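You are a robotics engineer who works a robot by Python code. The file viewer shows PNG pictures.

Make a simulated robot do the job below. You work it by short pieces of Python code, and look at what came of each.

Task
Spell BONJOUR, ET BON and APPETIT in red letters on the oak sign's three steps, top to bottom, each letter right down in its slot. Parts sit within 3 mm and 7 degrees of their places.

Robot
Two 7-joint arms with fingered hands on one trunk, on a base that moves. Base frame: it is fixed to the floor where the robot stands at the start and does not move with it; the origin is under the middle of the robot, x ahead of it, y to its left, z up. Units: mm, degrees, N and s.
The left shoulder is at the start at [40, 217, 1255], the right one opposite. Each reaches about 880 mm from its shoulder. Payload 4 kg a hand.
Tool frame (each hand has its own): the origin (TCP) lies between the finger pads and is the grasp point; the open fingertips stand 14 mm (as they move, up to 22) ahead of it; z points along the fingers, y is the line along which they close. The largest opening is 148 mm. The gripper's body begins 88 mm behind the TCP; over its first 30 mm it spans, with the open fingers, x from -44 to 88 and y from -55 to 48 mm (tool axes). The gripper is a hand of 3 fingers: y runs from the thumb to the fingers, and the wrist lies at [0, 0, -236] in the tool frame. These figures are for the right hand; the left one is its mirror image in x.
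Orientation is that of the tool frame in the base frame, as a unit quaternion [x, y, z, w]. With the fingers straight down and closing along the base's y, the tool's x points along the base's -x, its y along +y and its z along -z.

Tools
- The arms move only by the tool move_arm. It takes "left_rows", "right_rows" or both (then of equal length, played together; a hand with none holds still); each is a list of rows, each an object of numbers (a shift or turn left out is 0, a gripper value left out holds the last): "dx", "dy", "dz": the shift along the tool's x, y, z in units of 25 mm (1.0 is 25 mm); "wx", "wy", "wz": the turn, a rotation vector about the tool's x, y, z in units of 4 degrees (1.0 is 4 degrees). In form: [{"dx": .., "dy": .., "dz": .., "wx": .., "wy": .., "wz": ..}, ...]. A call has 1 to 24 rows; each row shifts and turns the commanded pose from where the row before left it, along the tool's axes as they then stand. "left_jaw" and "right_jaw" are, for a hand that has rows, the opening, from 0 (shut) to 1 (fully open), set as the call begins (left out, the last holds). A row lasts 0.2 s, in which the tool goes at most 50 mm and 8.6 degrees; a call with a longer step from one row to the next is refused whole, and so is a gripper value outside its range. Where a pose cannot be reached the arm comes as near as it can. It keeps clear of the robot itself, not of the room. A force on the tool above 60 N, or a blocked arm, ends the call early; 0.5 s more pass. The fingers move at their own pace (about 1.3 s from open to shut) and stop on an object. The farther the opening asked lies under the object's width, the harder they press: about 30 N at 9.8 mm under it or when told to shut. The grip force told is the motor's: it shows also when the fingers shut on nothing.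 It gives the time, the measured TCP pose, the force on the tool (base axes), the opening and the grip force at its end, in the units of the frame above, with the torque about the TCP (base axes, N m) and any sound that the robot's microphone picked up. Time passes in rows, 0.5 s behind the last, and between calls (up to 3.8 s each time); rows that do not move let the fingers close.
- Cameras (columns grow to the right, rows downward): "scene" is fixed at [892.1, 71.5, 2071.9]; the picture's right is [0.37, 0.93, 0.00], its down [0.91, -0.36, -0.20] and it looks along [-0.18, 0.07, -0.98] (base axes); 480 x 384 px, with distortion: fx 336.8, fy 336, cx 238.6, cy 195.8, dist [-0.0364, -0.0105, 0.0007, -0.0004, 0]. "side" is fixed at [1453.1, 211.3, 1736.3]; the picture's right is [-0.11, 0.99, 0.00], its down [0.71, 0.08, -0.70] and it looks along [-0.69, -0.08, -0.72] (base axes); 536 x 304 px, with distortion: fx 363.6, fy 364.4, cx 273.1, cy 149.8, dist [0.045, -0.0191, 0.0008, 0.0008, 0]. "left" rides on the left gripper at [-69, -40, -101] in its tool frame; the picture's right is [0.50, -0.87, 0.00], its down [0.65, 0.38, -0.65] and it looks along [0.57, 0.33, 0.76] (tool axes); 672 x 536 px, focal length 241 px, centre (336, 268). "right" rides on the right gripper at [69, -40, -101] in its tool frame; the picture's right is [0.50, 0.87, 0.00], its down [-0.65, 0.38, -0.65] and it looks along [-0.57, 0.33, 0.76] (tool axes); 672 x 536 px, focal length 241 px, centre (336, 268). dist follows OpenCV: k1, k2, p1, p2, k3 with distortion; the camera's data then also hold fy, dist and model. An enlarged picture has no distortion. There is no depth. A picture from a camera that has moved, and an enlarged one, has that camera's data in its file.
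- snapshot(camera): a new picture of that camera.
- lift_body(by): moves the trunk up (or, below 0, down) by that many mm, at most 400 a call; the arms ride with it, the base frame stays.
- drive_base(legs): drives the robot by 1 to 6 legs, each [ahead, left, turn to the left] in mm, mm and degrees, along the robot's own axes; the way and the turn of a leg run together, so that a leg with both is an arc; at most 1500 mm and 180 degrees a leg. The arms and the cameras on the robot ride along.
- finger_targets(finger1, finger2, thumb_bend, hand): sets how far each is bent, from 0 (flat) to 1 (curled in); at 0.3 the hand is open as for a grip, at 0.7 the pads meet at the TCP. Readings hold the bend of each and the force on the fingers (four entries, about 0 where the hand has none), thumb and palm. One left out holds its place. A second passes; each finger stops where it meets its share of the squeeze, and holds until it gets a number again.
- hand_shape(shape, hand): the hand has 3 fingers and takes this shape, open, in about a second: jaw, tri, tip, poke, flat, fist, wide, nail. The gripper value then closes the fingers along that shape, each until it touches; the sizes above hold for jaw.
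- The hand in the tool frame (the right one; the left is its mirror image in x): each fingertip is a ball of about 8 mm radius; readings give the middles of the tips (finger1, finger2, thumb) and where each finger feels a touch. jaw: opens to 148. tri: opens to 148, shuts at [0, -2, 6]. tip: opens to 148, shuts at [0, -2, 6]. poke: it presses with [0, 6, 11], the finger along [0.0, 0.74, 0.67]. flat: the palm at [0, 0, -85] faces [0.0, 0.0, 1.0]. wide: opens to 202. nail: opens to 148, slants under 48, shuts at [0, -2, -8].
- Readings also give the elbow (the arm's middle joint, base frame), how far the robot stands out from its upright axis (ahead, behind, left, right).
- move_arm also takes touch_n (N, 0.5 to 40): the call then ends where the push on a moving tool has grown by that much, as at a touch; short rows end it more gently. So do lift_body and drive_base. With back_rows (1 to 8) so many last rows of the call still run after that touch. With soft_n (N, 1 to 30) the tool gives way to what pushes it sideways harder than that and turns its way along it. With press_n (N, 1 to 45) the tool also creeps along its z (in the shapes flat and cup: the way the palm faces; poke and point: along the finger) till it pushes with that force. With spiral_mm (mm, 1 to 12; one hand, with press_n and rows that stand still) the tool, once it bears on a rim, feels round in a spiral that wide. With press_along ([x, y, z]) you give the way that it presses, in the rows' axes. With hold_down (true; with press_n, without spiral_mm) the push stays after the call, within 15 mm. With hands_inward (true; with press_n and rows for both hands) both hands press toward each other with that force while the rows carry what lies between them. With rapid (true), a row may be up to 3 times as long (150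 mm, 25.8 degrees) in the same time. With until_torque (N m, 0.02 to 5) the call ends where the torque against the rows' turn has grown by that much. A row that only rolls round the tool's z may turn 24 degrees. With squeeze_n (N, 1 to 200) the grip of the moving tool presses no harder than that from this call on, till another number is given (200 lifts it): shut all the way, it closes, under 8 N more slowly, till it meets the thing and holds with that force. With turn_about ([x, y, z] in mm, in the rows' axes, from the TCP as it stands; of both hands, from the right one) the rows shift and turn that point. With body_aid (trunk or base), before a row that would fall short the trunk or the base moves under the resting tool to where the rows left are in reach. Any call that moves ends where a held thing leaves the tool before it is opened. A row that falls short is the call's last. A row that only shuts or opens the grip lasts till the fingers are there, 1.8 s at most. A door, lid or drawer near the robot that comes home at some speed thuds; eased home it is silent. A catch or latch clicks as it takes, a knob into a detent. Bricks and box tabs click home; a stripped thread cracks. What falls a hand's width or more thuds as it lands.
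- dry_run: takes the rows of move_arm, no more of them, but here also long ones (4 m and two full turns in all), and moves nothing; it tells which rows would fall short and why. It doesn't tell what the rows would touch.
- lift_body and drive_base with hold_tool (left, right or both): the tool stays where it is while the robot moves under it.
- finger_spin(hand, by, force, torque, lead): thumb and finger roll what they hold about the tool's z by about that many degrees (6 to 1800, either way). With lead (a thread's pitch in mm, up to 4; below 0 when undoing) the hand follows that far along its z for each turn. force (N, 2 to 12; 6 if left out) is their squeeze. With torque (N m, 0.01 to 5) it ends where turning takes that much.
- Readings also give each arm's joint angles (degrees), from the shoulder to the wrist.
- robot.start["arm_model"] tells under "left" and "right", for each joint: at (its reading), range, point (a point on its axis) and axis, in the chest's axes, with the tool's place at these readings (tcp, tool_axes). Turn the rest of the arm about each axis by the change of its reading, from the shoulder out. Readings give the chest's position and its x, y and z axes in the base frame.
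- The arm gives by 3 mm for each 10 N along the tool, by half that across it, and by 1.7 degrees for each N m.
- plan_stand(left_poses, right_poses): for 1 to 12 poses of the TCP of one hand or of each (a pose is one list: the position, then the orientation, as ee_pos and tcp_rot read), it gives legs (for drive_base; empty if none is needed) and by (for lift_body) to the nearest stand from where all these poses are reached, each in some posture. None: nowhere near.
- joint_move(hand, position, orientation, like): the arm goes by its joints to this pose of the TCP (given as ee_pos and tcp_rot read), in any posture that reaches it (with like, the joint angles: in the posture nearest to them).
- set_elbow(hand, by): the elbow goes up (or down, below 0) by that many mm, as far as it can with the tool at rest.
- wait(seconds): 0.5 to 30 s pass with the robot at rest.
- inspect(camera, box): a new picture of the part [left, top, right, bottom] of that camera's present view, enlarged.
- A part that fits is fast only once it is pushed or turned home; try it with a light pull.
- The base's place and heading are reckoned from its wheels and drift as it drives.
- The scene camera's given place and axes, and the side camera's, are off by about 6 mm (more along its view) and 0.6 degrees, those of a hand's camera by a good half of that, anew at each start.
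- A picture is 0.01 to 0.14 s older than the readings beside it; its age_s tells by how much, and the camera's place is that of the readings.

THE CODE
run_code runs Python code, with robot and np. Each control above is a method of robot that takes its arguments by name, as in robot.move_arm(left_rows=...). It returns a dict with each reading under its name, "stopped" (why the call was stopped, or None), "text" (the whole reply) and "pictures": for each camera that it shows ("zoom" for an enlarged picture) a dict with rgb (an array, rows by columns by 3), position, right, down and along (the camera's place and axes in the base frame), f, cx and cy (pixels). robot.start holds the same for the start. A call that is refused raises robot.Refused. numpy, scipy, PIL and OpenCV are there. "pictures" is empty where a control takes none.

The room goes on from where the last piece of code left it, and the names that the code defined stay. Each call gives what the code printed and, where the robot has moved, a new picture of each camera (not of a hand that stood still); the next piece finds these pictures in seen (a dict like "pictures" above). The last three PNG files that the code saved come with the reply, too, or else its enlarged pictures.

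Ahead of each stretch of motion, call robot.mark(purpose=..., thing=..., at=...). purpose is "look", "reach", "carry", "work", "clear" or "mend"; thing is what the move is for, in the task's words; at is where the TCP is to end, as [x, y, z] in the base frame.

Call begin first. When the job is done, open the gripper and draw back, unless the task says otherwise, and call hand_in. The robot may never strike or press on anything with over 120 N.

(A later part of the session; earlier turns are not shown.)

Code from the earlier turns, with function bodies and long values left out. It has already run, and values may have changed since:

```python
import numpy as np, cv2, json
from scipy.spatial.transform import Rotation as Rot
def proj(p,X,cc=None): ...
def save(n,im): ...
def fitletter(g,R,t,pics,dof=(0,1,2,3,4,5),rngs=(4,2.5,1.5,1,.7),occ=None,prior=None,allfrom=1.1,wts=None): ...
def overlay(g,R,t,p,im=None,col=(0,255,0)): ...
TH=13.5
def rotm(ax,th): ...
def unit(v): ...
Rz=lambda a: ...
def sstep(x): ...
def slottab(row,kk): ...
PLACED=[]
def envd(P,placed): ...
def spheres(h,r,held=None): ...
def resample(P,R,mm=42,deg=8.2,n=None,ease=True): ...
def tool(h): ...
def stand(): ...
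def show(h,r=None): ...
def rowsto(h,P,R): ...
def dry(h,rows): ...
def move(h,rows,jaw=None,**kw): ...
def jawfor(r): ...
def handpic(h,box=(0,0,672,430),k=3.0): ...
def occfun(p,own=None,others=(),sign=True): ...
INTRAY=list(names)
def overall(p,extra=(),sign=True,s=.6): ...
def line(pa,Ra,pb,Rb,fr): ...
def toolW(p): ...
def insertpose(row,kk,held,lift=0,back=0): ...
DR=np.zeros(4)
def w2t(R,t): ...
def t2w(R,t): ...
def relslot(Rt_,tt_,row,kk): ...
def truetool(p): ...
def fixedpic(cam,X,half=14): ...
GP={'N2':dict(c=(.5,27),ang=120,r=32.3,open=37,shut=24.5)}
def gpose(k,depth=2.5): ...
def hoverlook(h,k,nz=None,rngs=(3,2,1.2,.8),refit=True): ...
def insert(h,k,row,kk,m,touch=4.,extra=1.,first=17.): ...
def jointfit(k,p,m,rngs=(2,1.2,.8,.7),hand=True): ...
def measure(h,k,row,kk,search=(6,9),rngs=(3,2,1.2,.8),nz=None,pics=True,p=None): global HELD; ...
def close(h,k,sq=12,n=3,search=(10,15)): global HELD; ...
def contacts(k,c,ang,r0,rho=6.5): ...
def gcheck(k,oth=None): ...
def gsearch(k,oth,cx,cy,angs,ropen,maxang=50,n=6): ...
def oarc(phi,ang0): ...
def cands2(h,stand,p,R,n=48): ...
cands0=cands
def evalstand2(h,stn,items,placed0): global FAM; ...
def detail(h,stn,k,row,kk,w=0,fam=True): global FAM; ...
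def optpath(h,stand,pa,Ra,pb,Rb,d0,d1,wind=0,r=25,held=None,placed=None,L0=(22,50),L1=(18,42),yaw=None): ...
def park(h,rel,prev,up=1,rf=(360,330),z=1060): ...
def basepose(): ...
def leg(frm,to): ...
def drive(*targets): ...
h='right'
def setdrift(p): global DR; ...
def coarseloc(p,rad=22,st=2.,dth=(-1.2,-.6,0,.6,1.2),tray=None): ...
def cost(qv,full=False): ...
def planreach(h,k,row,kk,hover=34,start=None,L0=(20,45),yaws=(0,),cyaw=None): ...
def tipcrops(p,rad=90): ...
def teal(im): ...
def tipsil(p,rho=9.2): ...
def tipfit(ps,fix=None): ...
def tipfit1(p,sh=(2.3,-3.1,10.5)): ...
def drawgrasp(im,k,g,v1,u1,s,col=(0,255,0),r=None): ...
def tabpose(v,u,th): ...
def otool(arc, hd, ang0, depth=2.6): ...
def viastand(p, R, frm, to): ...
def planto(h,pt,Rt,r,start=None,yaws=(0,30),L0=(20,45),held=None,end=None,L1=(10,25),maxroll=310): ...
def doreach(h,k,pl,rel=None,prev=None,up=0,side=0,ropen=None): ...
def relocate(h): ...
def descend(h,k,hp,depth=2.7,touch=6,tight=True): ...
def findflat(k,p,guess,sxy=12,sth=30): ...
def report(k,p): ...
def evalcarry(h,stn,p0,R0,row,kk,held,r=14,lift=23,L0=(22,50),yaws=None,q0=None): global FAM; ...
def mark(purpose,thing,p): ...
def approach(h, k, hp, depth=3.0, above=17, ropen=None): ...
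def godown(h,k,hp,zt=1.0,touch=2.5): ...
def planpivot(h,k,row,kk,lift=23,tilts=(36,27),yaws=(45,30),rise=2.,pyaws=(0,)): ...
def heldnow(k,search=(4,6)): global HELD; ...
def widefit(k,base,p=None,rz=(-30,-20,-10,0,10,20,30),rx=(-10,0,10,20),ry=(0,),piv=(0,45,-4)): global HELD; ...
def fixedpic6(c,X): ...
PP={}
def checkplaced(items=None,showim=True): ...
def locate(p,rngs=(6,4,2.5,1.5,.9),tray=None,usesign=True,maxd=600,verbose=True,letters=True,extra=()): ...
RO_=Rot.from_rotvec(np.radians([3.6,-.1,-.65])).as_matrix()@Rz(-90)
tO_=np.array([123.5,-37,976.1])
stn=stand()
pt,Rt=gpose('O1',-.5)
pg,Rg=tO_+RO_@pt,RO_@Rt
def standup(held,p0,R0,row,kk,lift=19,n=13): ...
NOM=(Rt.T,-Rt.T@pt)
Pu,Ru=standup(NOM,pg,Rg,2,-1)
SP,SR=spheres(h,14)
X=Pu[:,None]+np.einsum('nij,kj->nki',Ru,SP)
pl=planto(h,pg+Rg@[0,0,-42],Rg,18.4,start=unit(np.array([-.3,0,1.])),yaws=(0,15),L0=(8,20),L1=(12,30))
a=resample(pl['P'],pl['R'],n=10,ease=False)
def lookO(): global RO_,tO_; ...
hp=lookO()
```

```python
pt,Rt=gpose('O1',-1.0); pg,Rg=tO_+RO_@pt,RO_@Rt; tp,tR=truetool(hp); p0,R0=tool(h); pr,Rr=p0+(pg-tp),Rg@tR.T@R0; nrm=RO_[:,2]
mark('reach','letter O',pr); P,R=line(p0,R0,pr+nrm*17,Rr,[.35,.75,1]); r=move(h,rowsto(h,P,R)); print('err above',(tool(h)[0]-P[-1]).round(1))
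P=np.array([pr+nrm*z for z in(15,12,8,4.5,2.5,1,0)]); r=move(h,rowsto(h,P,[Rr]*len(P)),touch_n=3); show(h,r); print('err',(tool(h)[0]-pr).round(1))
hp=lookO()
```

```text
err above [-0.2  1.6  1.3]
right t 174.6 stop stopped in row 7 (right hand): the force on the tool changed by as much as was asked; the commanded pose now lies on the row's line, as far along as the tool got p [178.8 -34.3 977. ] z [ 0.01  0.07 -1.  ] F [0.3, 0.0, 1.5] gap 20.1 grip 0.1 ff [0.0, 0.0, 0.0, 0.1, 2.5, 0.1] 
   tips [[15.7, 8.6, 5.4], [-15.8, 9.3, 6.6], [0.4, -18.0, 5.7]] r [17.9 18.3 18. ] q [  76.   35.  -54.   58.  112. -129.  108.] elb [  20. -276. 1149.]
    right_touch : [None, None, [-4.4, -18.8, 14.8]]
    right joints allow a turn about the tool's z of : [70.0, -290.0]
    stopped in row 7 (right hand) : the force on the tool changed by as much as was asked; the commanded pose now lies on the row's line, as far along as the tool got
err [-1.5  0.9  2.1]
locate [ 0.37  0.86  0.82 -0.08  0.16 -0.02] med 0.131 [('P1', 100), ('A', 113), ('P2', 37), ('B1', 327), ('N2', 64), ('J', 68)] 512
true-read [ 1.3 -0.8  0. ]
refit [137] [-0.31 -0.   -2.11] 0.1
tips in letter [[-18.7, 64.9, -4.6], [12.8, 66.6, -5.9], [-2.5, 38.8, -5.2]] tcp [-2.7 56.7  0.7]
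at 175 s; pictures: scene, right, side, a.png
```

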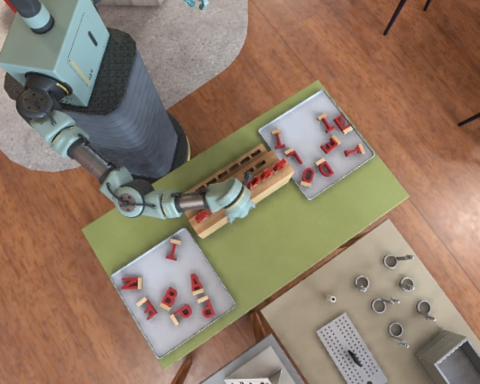

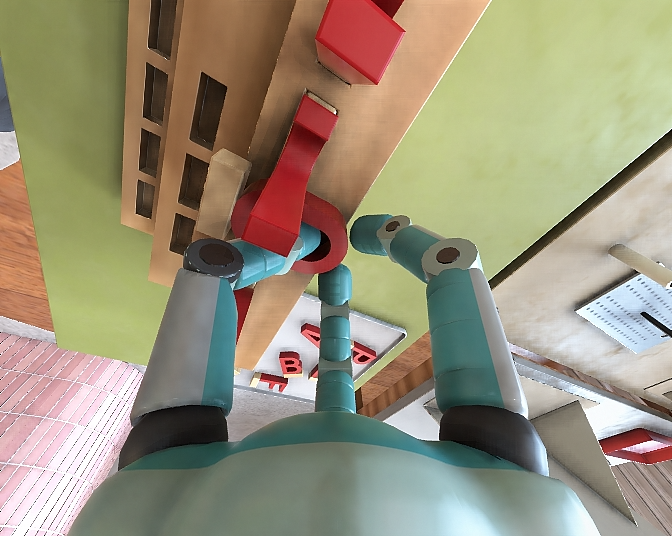

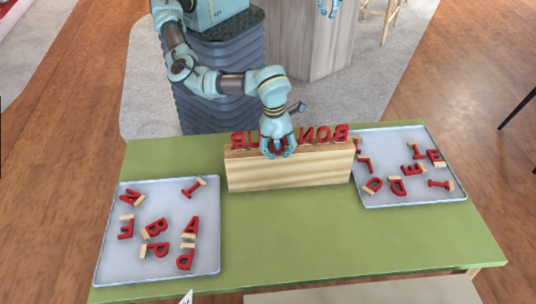

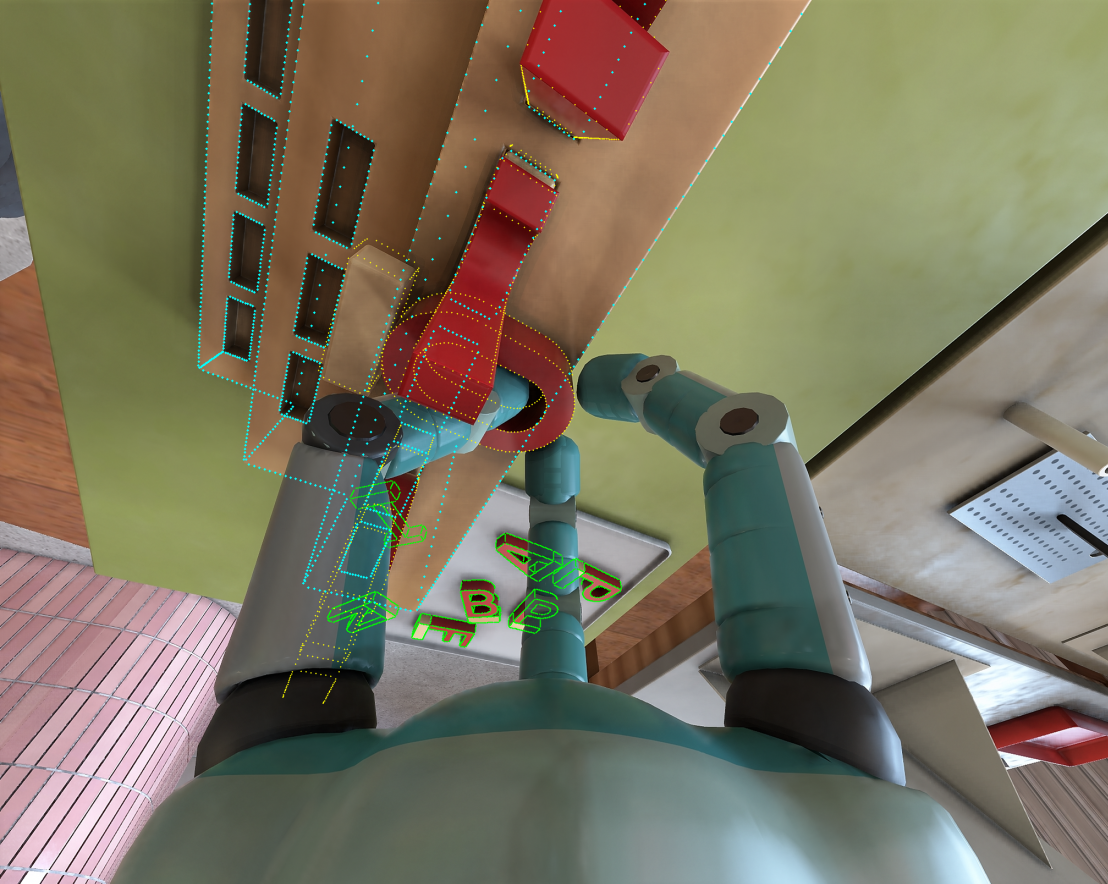

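```python
p0,R0=tool(h); d_=RO_@[2.2,.4,.2]; mark('work','letter O',p0+d_)
r=move(h,rowsto(h,np.array([p0+d_]*4),[R0]*4),jaw=jawfor(11.5),squeeze_n=16); show(h,r)
hp=lookO(); tp,tR=truetool(hp); HELD=(tR.T@RO_,tR.T@(tO_-tp)); save('b',hp['rgb'][450:950,650:1300])
```

```text
right t 176.0 stop None p [180.4 -38.5 977.3] z [ 0.01  0.07 -1.  ] F [0.0, 0.6, 0.8] gap 11.9 grip 15.6 ff [11.4, 11.4, 0.1, 0.1, 16.6, 0.0] 
   tips [[7.0, 6.9, 3.4], [-5.2, 7.1, 3.3], [0.5, -12.8, 6.3]] r [ 9.8  8.8 12.8] q [  76.   35.  -54.   58.  112. -130.  108.] elb [  18. -276. 1150.]
    left_mean force : [-0.09, -0.22, -0.24]
    right_mean force : [-0.22, 0.08, 0.77]
    right_touch : [[3.4, 2.5, 3.4], [-3.7, 3.0, 4.1], [-1.0, -8.5, 5.6]]
    right joints allow a turn about the tool's z of : [70.0, -290.0]
locate [ 0.86  1.1   1.68 -0.06  0.07 -0.19] med 0.16 [('A', 194), ('P2', 162), ('B1', 327), ('J', 61)] 519
true-read [ 1.9 -1.2 -0.5]
refit [112] [ 3.54  0.04 -1.09] 0.36
tips in letter [[-9.5, 65.5, -2.6], [2.7, 66.4, -2.5], [-2.0, 46.2, -5.7]] tcp [-2.1 59.   0.7]
at 176 s; pictures: scene, right, side, a.png, b.png
```

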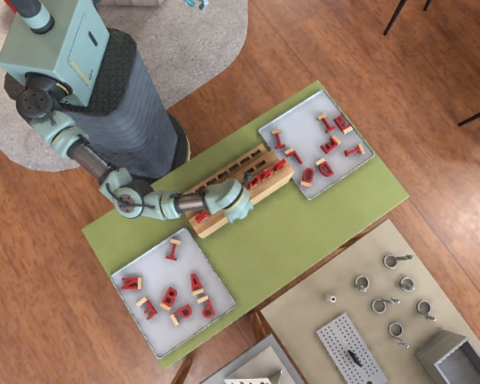

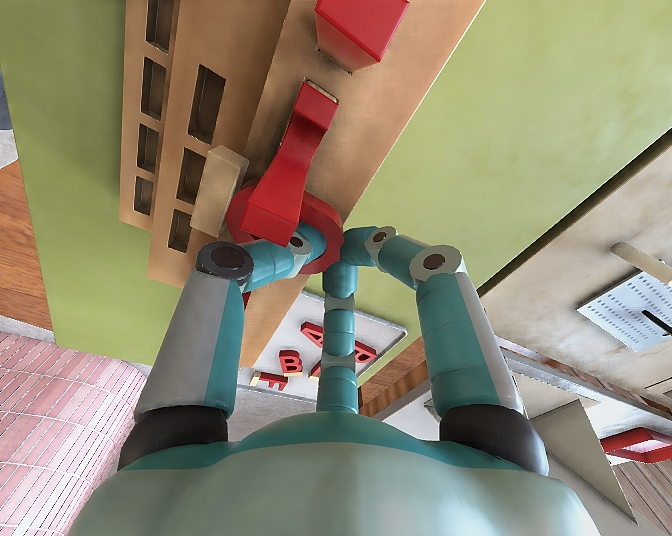

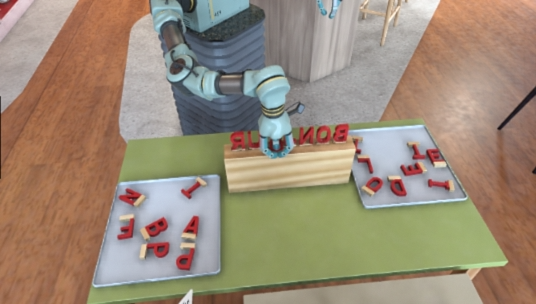

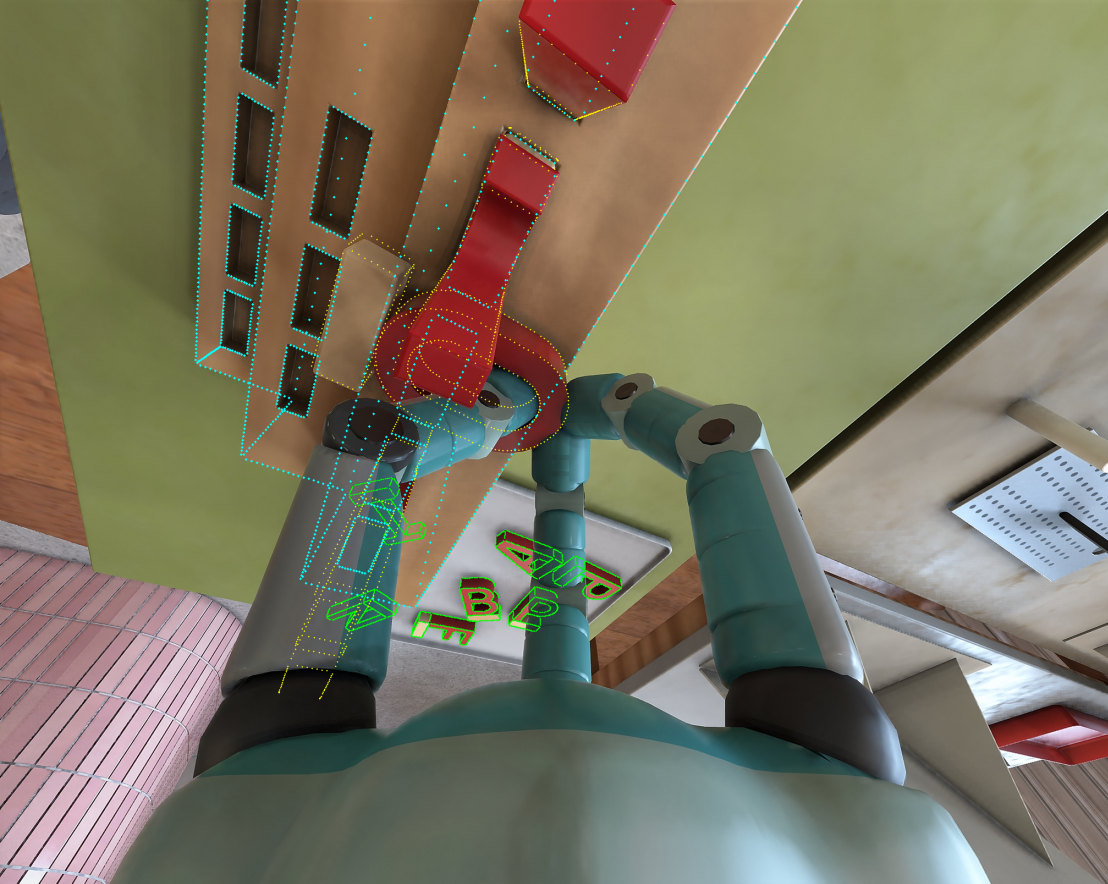

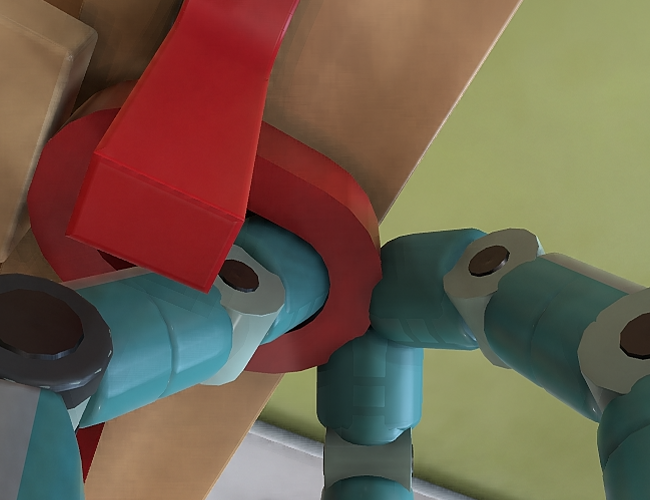

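```python
Xw=t2w(np.eye(3),np.array([175,-40,975.]))[1]; ps=[fixedpic('scene',Xw),fixedpic('side',Xw)]
tp,tR=truetool(hp); tRw,tpw=t2w(tR,tp); oc=occfun(dict(tool=(tpw,tRw),tips=hp['tips'],dr=np.zeros(4)),None,list(PP.items()),True)
R_,t_,inf=fitletter('O',*t2w(RO_,tO_),ps+[hp],rngs=(3,2,1.2,.8,.7),occ=oc,prior=[.05]*6); RO_,tO_=w2t(R_,t_); print(inf['n'],inf['med'],tO_,np.degrees(Rot.from_matrix(RO_@Rz(90)).as_rotvec()))
HELD=(tR.T@RO_,tR.T@(tO_-tp)); print('tips in letter',((hp['tips']-HELD[1])@HELD[0]).round(1).tolist(),'tcp',(-HELD[0].T@HELD[1]).round(1))
p_=ps[1]; c=proj(p_,Xw)[0].astype(int); im=cv2.resize(p_['rgb'],None,fx=4,fy=4,interpolation=cv2.INTER_CUBIC); q=dict(p_,f=p_['f']*4,cx=p_['cx']*4+1.5,cy=p_['cy']*4+1.5,rgb=im); overlay('O',R_,t_,q,im)
save('a',im[max(0,c[1]*4-450):c[1]*4+300,c[0]*4-450:c[0]*4+450]); im=hp['rgb'].copy(); overlay('O',R_,t_,hp,im); save('b',im[450:950,550:1300])
```

```text
[0, 39, 118] 0.11061911897314576 [122.63 -39.93 974.  ] [ 0.84 -3.34 -0.71]
tips in letter [[-8.1, 66.4, -4.1], [4.1, 66.7, -4.6], [-1.6, 46.6, -6.4]] tcp [-0.9 59.7 -0.7]
at 176 s; pictures: a.png, b.png
```

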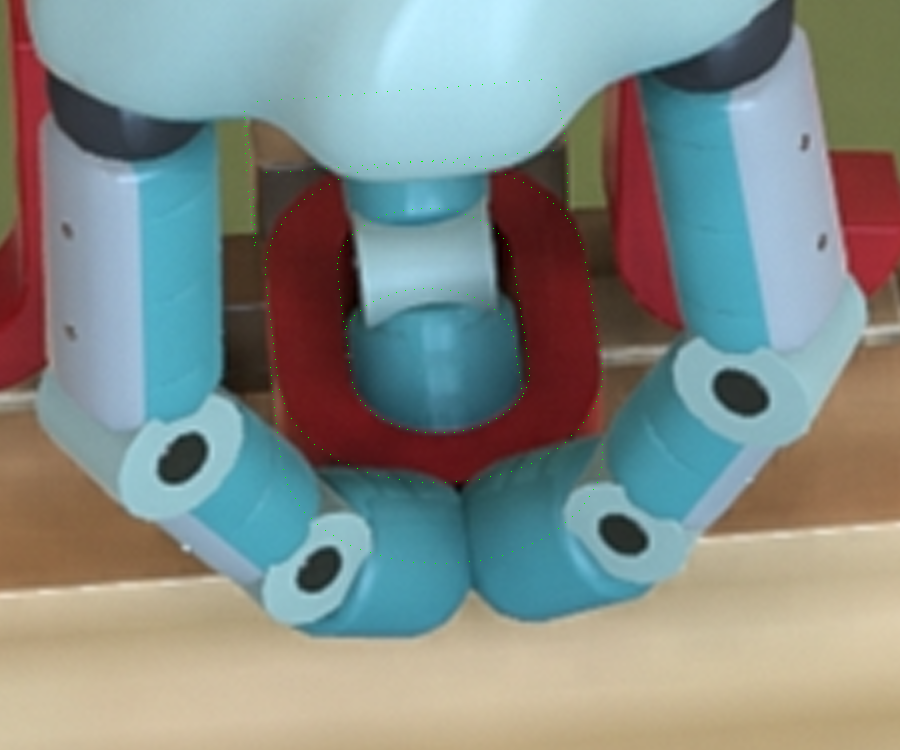

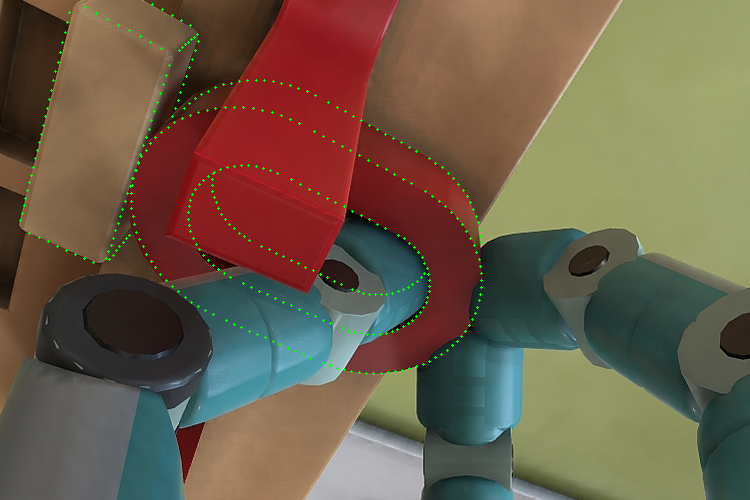

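```python
tp,tR=truetool(hp); p0,R0=tool(h); Pu,Ru=standup(HELD,tp,tR,2,-1,lift=19.5,n=13); s=np.linspace(0,1,14)[1:]
off=np.outer(1-s,p0-tp)+np.outer(s,[-1.6,2.2,2.1]); Pu=Pu+off+np.outer(np.sin(np.pi*s),[0,0,5]); Ru=np.array([r_@tR.T@R0 if False else (R0@tR.T)@r_ for r_ in Ru])
rows=rowsto(h,Pu,Ru); print([round(4*np.linalg.norm([x.get('wx',0),x.get('wy',0),x.get('wz',0)]),1) for x in rows]); d_=dry(h,rows); print(d_)
if d_ is None:
    mark('carry','letter O',insertpose(2,-1,HELD,lift=2)[0]); r=move(h,rows); show(h,r)
    if not r['stopped']: gw=widefit('O1',HELD,rz=(-7,0,7),rx=(-5,0,6)); g,m=measure(h,'O1',2,-1,search=None)
```

```text
[np.float64(3.0), np.float64(6.5), np.float64(7.3), np.float64(7.3), np.float64(7.3), np.float64(7.3), np.float64(7.3), np.float64(7.3), np.float64(7.3), np.float64(7.3), np.float64(7.3), np.float64(7.3), np.float64(3.9)]
None
right t 179.5 stop None p [ 132.7  -47.9 1043.2] z [ 1.    0.05 -0.05] F [-0.9, 0.4, -0.6] gap 14.0 grip 15.8 ff [10.9, 10.9, 0.0, 0.0, 20.3, 0.0] 
   tips [[7.3, 4.0, 3.6], [-6.4, 5.1, 2.6], [0.1, -15.2, 6.2]] r [ 8.3  8.2 15.2] q [  60.   39.  -78.  115.   42. -153.  153.] elb [  -0. -322. 1059.]
    right_touch : [[5.2, 0.4, 4.2], [-6.2, -0.2, 6.8], [0.3, -10.6, 5.4]]
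    right joints allow a turn about the tool's z of : [110.0, -350.0]
[84, 80, 77, 77, 77, 74] [116] 0.08 turn [ -2.3 -22.6  -2.4] tips in letter [[-12.6, 65.5, 7.9], [0.1, 67.3, 3.0], [-6.1, 46.6, 2.4]] [8.4 7.5 2. ] tcp [-4.2 61.9  8. ]
locate [-1.33  1.3   0.23 -0.08  0.19  0.1 ] med 0.14 [('N1', 304), ('J', 64), ('U', 22)] 143
held n [138] med 0.10 tips in letter [[-12.6, 65.4, 8.8], [0.1, 67.4, 3.9], [-6.1, 46.7, 3.0]] sdf [8.3 7.5 2. ] turn [-0.9  0.  -0.1]
hand cam (array([ 0.44, -4.49, 19.41]), array([  2.44,   2.99, -22.58]))
joint    (array([-1.19, -3.06, 19.51]), array([  3.92,   5.85, -22.43])) [108, 36, 33] 0.26
joint    (array([-2.69,  2.14, 21.27]), array([ 2.42, -0.01,  1.6 ])) [152, 133, 207] 0.17
at 179 s; pictures: scene, right, side, a.png, b.png
```

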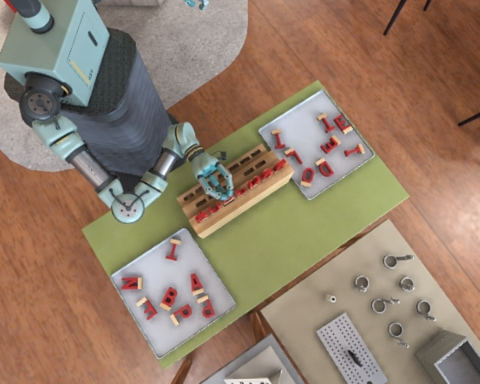

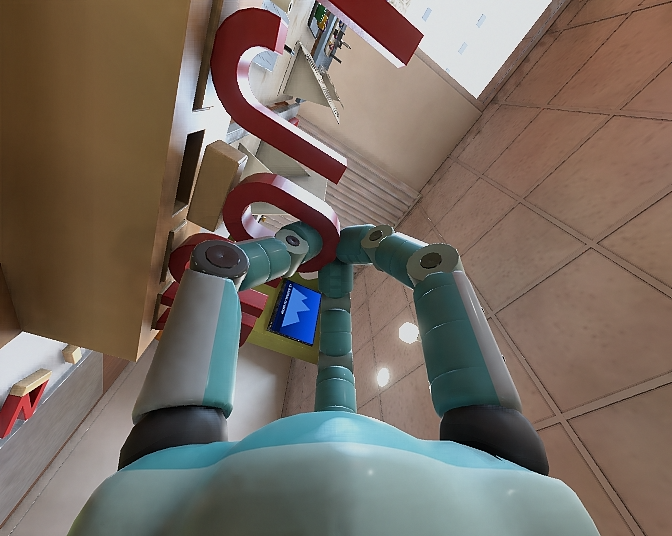

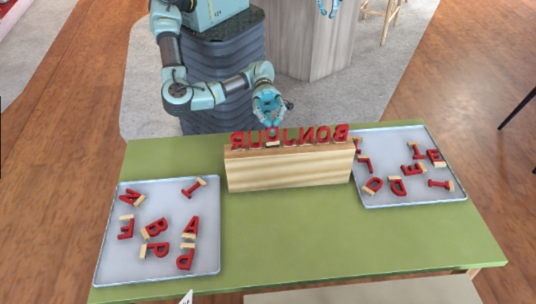

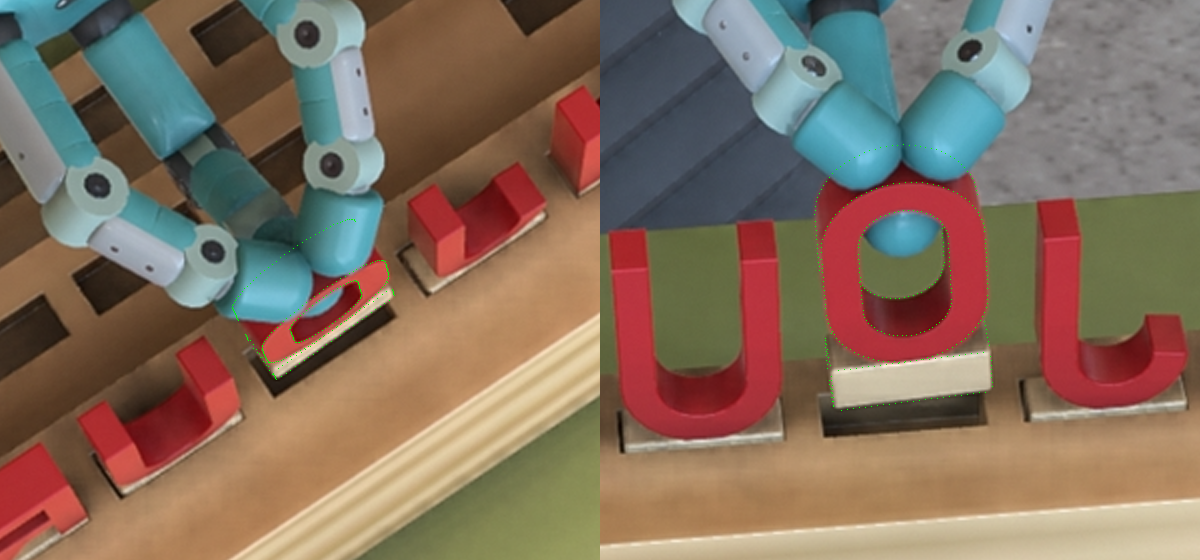

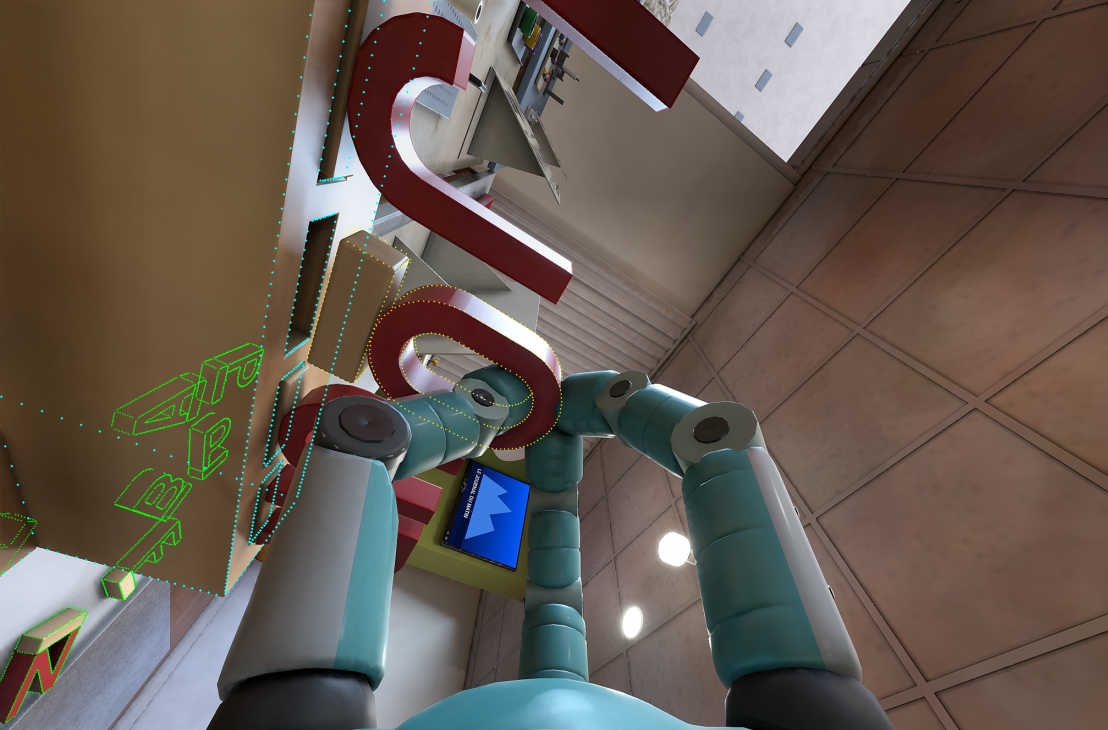

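```python
m,inf=jointfit('O1',g,m); print(relslot(*m,2,-1),inf['n'],inf['med']); tp,tR=truetool(g); HELD=(tR.T@m[0],tR.T@(m[1]-tp)); print('tips in letter',((g['tips']-HELD[1])@HELD[0]).round(1).tolist())
r=insert(h,'O1',2,-1,m)
g,m=measure(h,'O1',2,-1,nz=g['nz'],search=None)
```

```text
(array([-2.82,  2.05, 21.26]), array([2.35, 0.3 , 1.54])) [153, 141, 206] 0.19440759832734186
tips in letter [[-10.2, 64.3, -3.7], [3.4, 66.1, -3.1], [-2.1, 45.4, -5.7]]
right t 182.9 stop stopped in row 14 (right hand): the force on the tool changed by as much as was asked; the commanded pose now lies on the row's line, as far along as the tool got p [ 135.1  -46.3 1023.1] z [ 1.    0.02 -0.05] F [-0.3, -0.4, 1.8] gap 14.5 grip 16.3 ff [11.0, 11.6, 0.0, 0.1, 19.5, 0.0] 
   tips [[7.3, 4.0, 3.6], [-6.4, 5.1, 2.6], [0.4, -14.2, 5.2]] r [ 8.3  8.2 14.2] q [  52.   37.  -71.  111.   29. -145.  141.] elb [ -19. -319. 1024.]
    right_touch : [[5.8, -0.1, 2.7], [-6.3, 0.2, 5.9], [-1.0, -10.2, 5.3]]
    right joints allow a turn about the tool's z of : [110.0, -350.0]
    stopped in row 14 (right hand) : the force on the tool changed by as much as was asked; the commanded pose now lies on the row's line, as far along as the tool got
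left to seat [-0.1  0.4 -0.7]
locate [-1.19  1.15  1.61 -0.05  0.13  0.16] med 0.12 [('F', 47), ('N1', 328), ('N2', 35), ('J', 84), ('R', 20), ('U', 54)] 96
held n [120] med 0.12 tips in letter [[-15.3, 62.9, -1.5], [-1.9, 66.2, -0.9], [-5.6, 46.0, -3.3]] sdf [7.5 6.3 2.8] turn [-2.2 -0.7 -6.4]
hand cam (array([0.05, 4.03, 1.71]), array([ 6.86,  2.36, -0.63]))
joint    (array([-0.28,  0.49,  1.7 ]), array([-0.09,  0.81,  0.19])) [104, 92, 157] 0.13
joint    (array([-0.24,  0.52,  1.71]), array([-0.06,  0.75,  0.2 ])) [104, 89, 157] 0.13
at 183 s; pictures: scene, right, side, a.png, b.png
```

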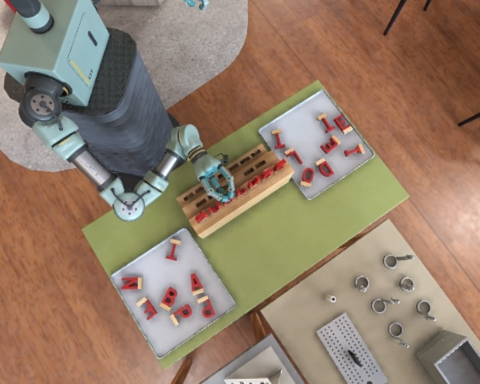

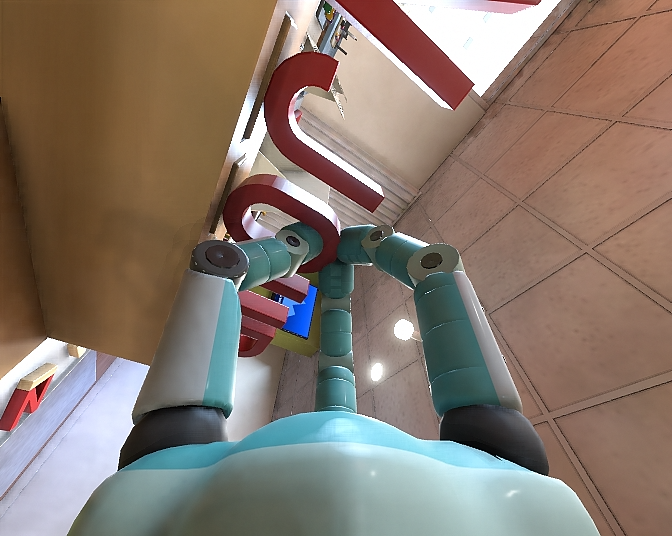

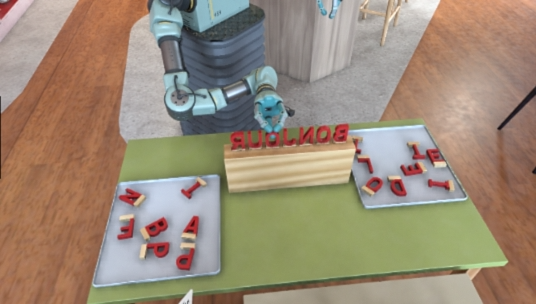

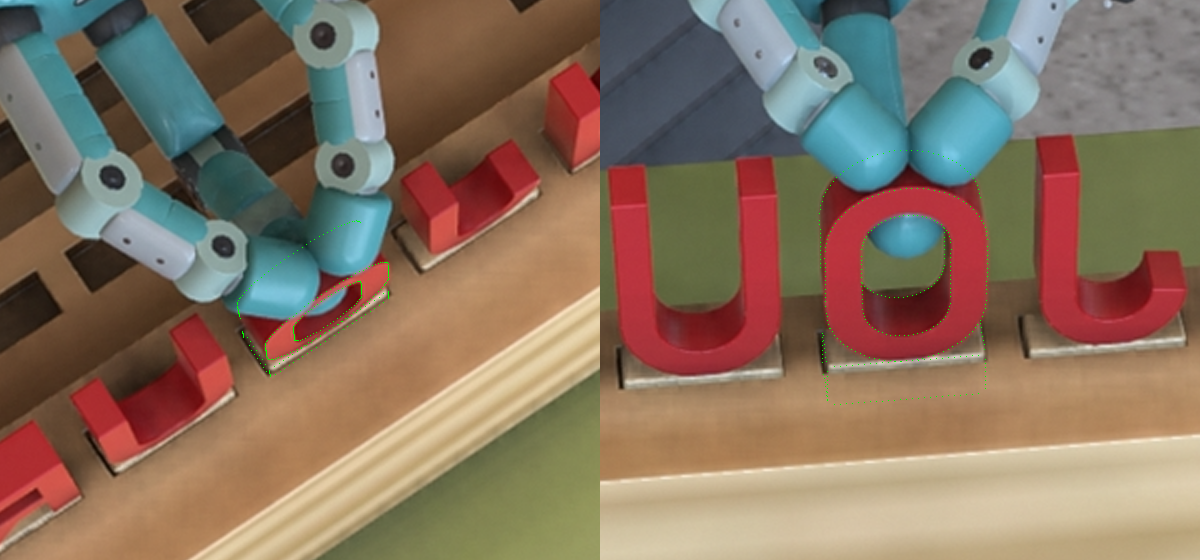

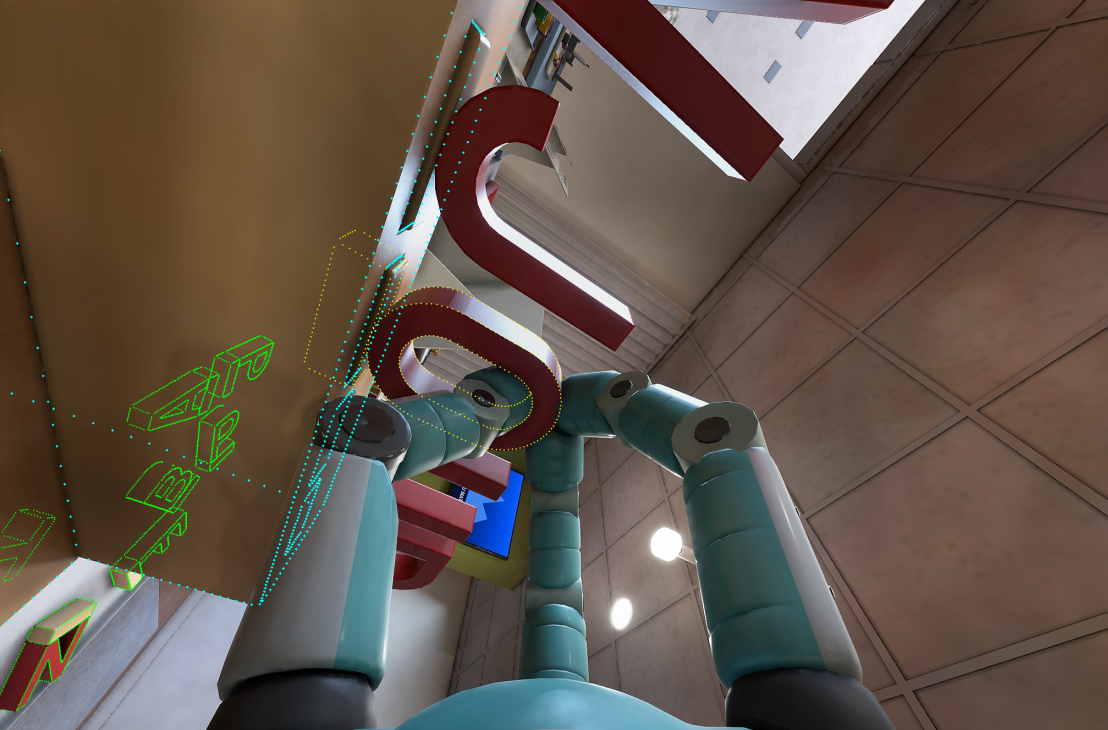

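```python
PLACED.append(('O1',2,-1)); PURP=None
if 'O1' in INTRAY: INTRAY.remove('O1')
print('tcp in letter',(-HELD[0].T@HELD[1]).round(1)); gcheck('B1'); YAW=30
o=planreach(h,'B1',1,-.5,yaws=(0,30))
```

```text
tcp in letter [-1.9 60.7 -0.5]
B1 open tips [[-3.2, 80.0], [27.6, 30.8], [-30.4, 28.7]] own [12.   2.6  2.4] tray [42.  18.2 41.9] contacts [[-3.0, 66.0, 20.0, 2.0], [22.0, 34.0, 27.0, 5.0], [-26.0, 31.0, 29.0, 32.0]]
cost 11347 | reach yaw 30 roll 62 m 6 jump 19 viol 6 [  51.   56.  -22.   39.   88. -114.  111.] | carry roll -240 m 16 jump 23 [  32.   21.  -55.  103.   -7. -130.  -59.]
cost 15992 | reach yaw 0 roll 62 m 0 jump 15 viol 5 [  64.   32.   64.   39.   -7. -116.   79.] | carry roll -240 m 16 jump 23 [  32.   21.  -55.  103.   -7. -130.  -59.]
cost 47877 | reach yaw 30 roll 62 m 6 jump 19 viol 6 [  51.   56.  -22.   39.   88. -114.  111.] | carry roll 119 m 2 jump 329 [  32.   21.  -55.  103.   -7. -130.  -59.]
cam 58 dry reach: None | dry all: None
at 183 s; pictures: scene, side
```

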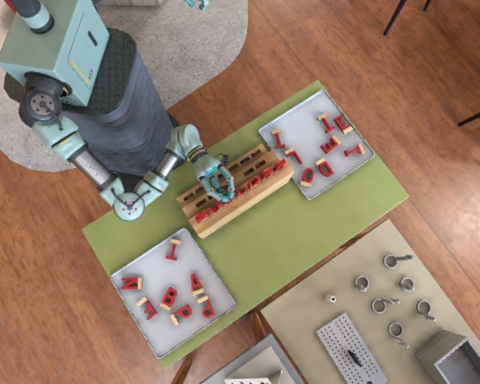

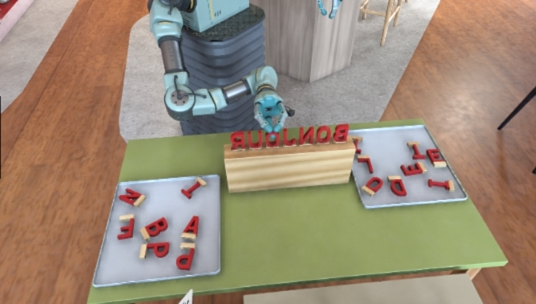

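```python
r=doreach(h,'B1',o[0][1],rel=18.5,prev='O1',up=-2.6,side=-1.7)
checkplaced([('J',2,0),('U',2,-2),('O1',2,-1)])
if not r['stopped']: hp=hoverlook(h,'B1'); report('B1',hp)
```

```text
right t 190.6 stop None p [ 284.7 -391.6  856.9] z [ 0. -0. -1.] F [-0.8, 0.3, -0.9] gap 53.0 grip 0.1 ff [0.1, 0.0, 0.0, 0.0, 0.1, 0.1] 
   tips [[28.7, 16.2, 5.1], [-29.5, 16.8, 5.7], [0.6, -32.8, 4.9]] r [33.  33.9 32.8] q [  56.   60.  -42.   39.  100. -107.  110.] elb [   8. -451. 1114.]
    right joints allow a turn about the tool's z of : [60.0, -280.0]
err [3.3 0.3 3.6]
placed J [0.1 1.3 1.9] [ 0.3 -0.4  0.6] [131, 150] 0.16
placed U [0.1 0.5 1.7] [ 0.1 -0.3 -0.5] [222, 247] 0.13
placed O1 [0.2 0.1 2.1] [-0.2 -0.3 -0.3] [146, 206] 0.1
locate [ 3.88  0.57  1.48  0.    0.03 -0.14] med 0.106 [('A', 199), ('P2', 225), ('B1', 263), ('F', 248), ('N1', 347), ('T1', 207)] 0
letter refit [262] [0.08 0.01 0.12] 0.07
true-read [ 2.8  -3.09 -0.73] [0.03 0.06 0.12]
B1 at [ 306.2 -431.3  816.8] heading 119.6 tips in letter [[31.1, 26.0, 34.2], [-27.0, 23.1, 33.7], [1.1, 73.8, 34.4]] tcp [ 1.8 41.  39.3]
at 191 s; pictures: scene, right, side, c.png, a.png
```

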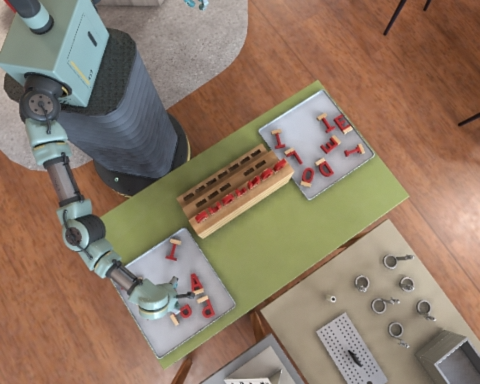

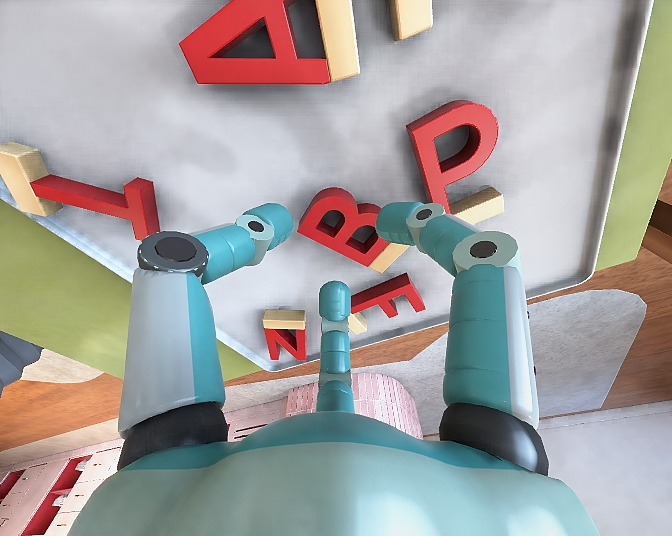

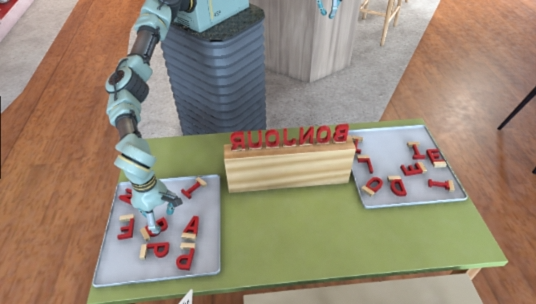

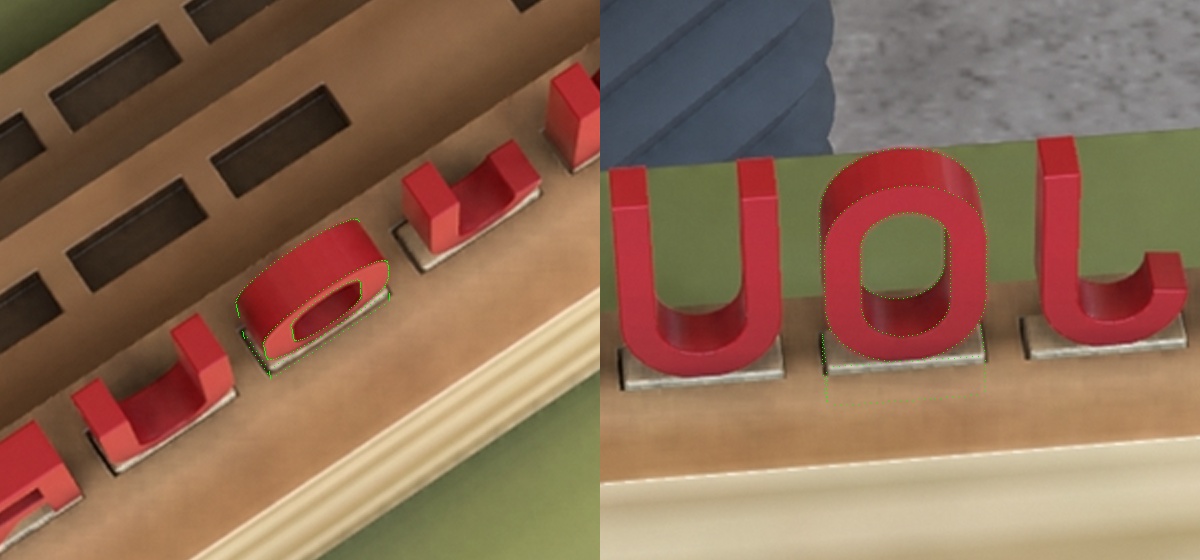

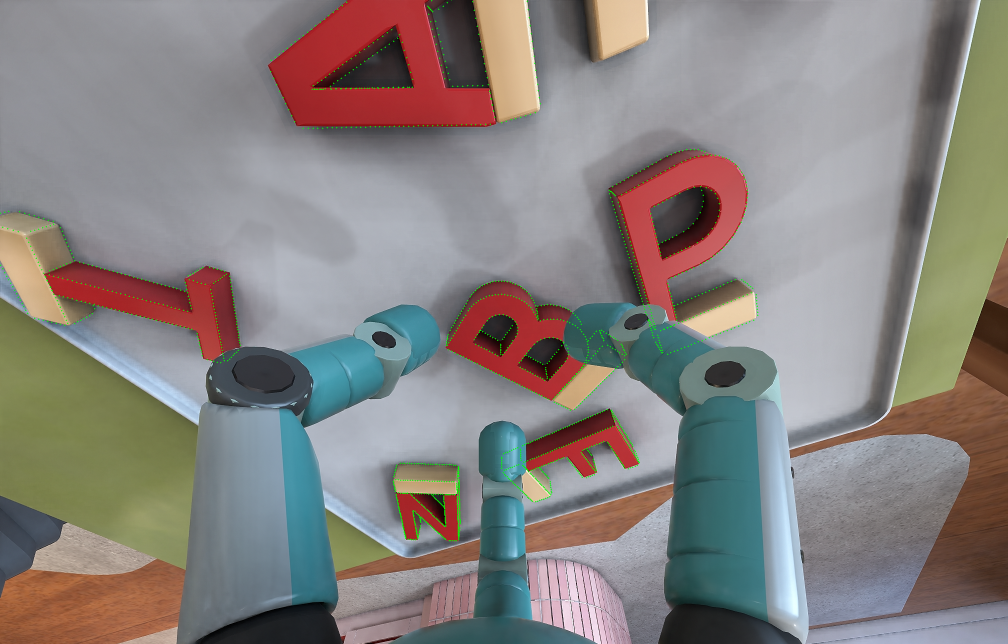

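```python
r=descend(h,'B1',hp,1.9,touch=4)
if abs(tool(h)[0][2]-819.5)<3: r=close(h,'B1',13)
```

```text
err above [ 0.2 -0.9 -3.2]
right t 193.1 stop None p [ 278.1 -386.8  820.8] z [ 0.  0. -1.] F [0.2, -0.2, -0.3] gap 53.0 grip 0.1 ff [0.0, 0.1, 0.0, 0.0, 0.0, 0.1] 
   tips [[28.7, 16.2, 5.1], [-29.5, 16.8, 5.7], [0.6, -32.8, 4.9]] r [33.  33.9 32.8] q [  52.   59.  -41.   40.   99. -102.  109.] elb [   4. -452. 1094.]
    right joints allow a turn about the tool's z of : [60.0, -280.0]
err [-0.6  1.9  1.3]
right t 194.6 stop None p [ 278.2 -386.6  820.6] z [ 0.  0. -1.] F [-0.3, -0.4, -0.1] gap 35.4 grip 13.1 ff [11.3, 10.4, 0.0, 0.0, 6.6, 0.0] 
   tips [[23.3, 10.2, 5.7], [-22.7, 10.5, 5.5], [-0.5, -19.9, 4.7]] r [25.4 25.  19.9] q [  52.   59.  -41.   40.   99. -102.  109.] elb [   4. -452. 1094.]
    left_mean force : [0.04, 0.04, -0.18]
    right_mean force : [-0.02, 0.14, 0.26]
    right_touch : [[18.2, 8.9, 4.6], [-16.9, 9.9, 5.1], [0.3, -15.2, 3.0]]
    right joints allow a turn about the tool's z of : [60.0, -280.0]
held n [208] med 0.06 tips in letter [[21.7, 33.1, -3.9], [-24.2, 34.8, -3.7], [-0.7, 64.2, -3.7]] sdf [6.7 4.2 4.2] turn [1.5 0.  4.5]
touch in letter [[16.7, 34.6, -2.8], [-18.4, 35.1, -3.3], [-0.1, 59.5, -1.9]]
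at 195 s; pictures: scene, right, side, b.png
```

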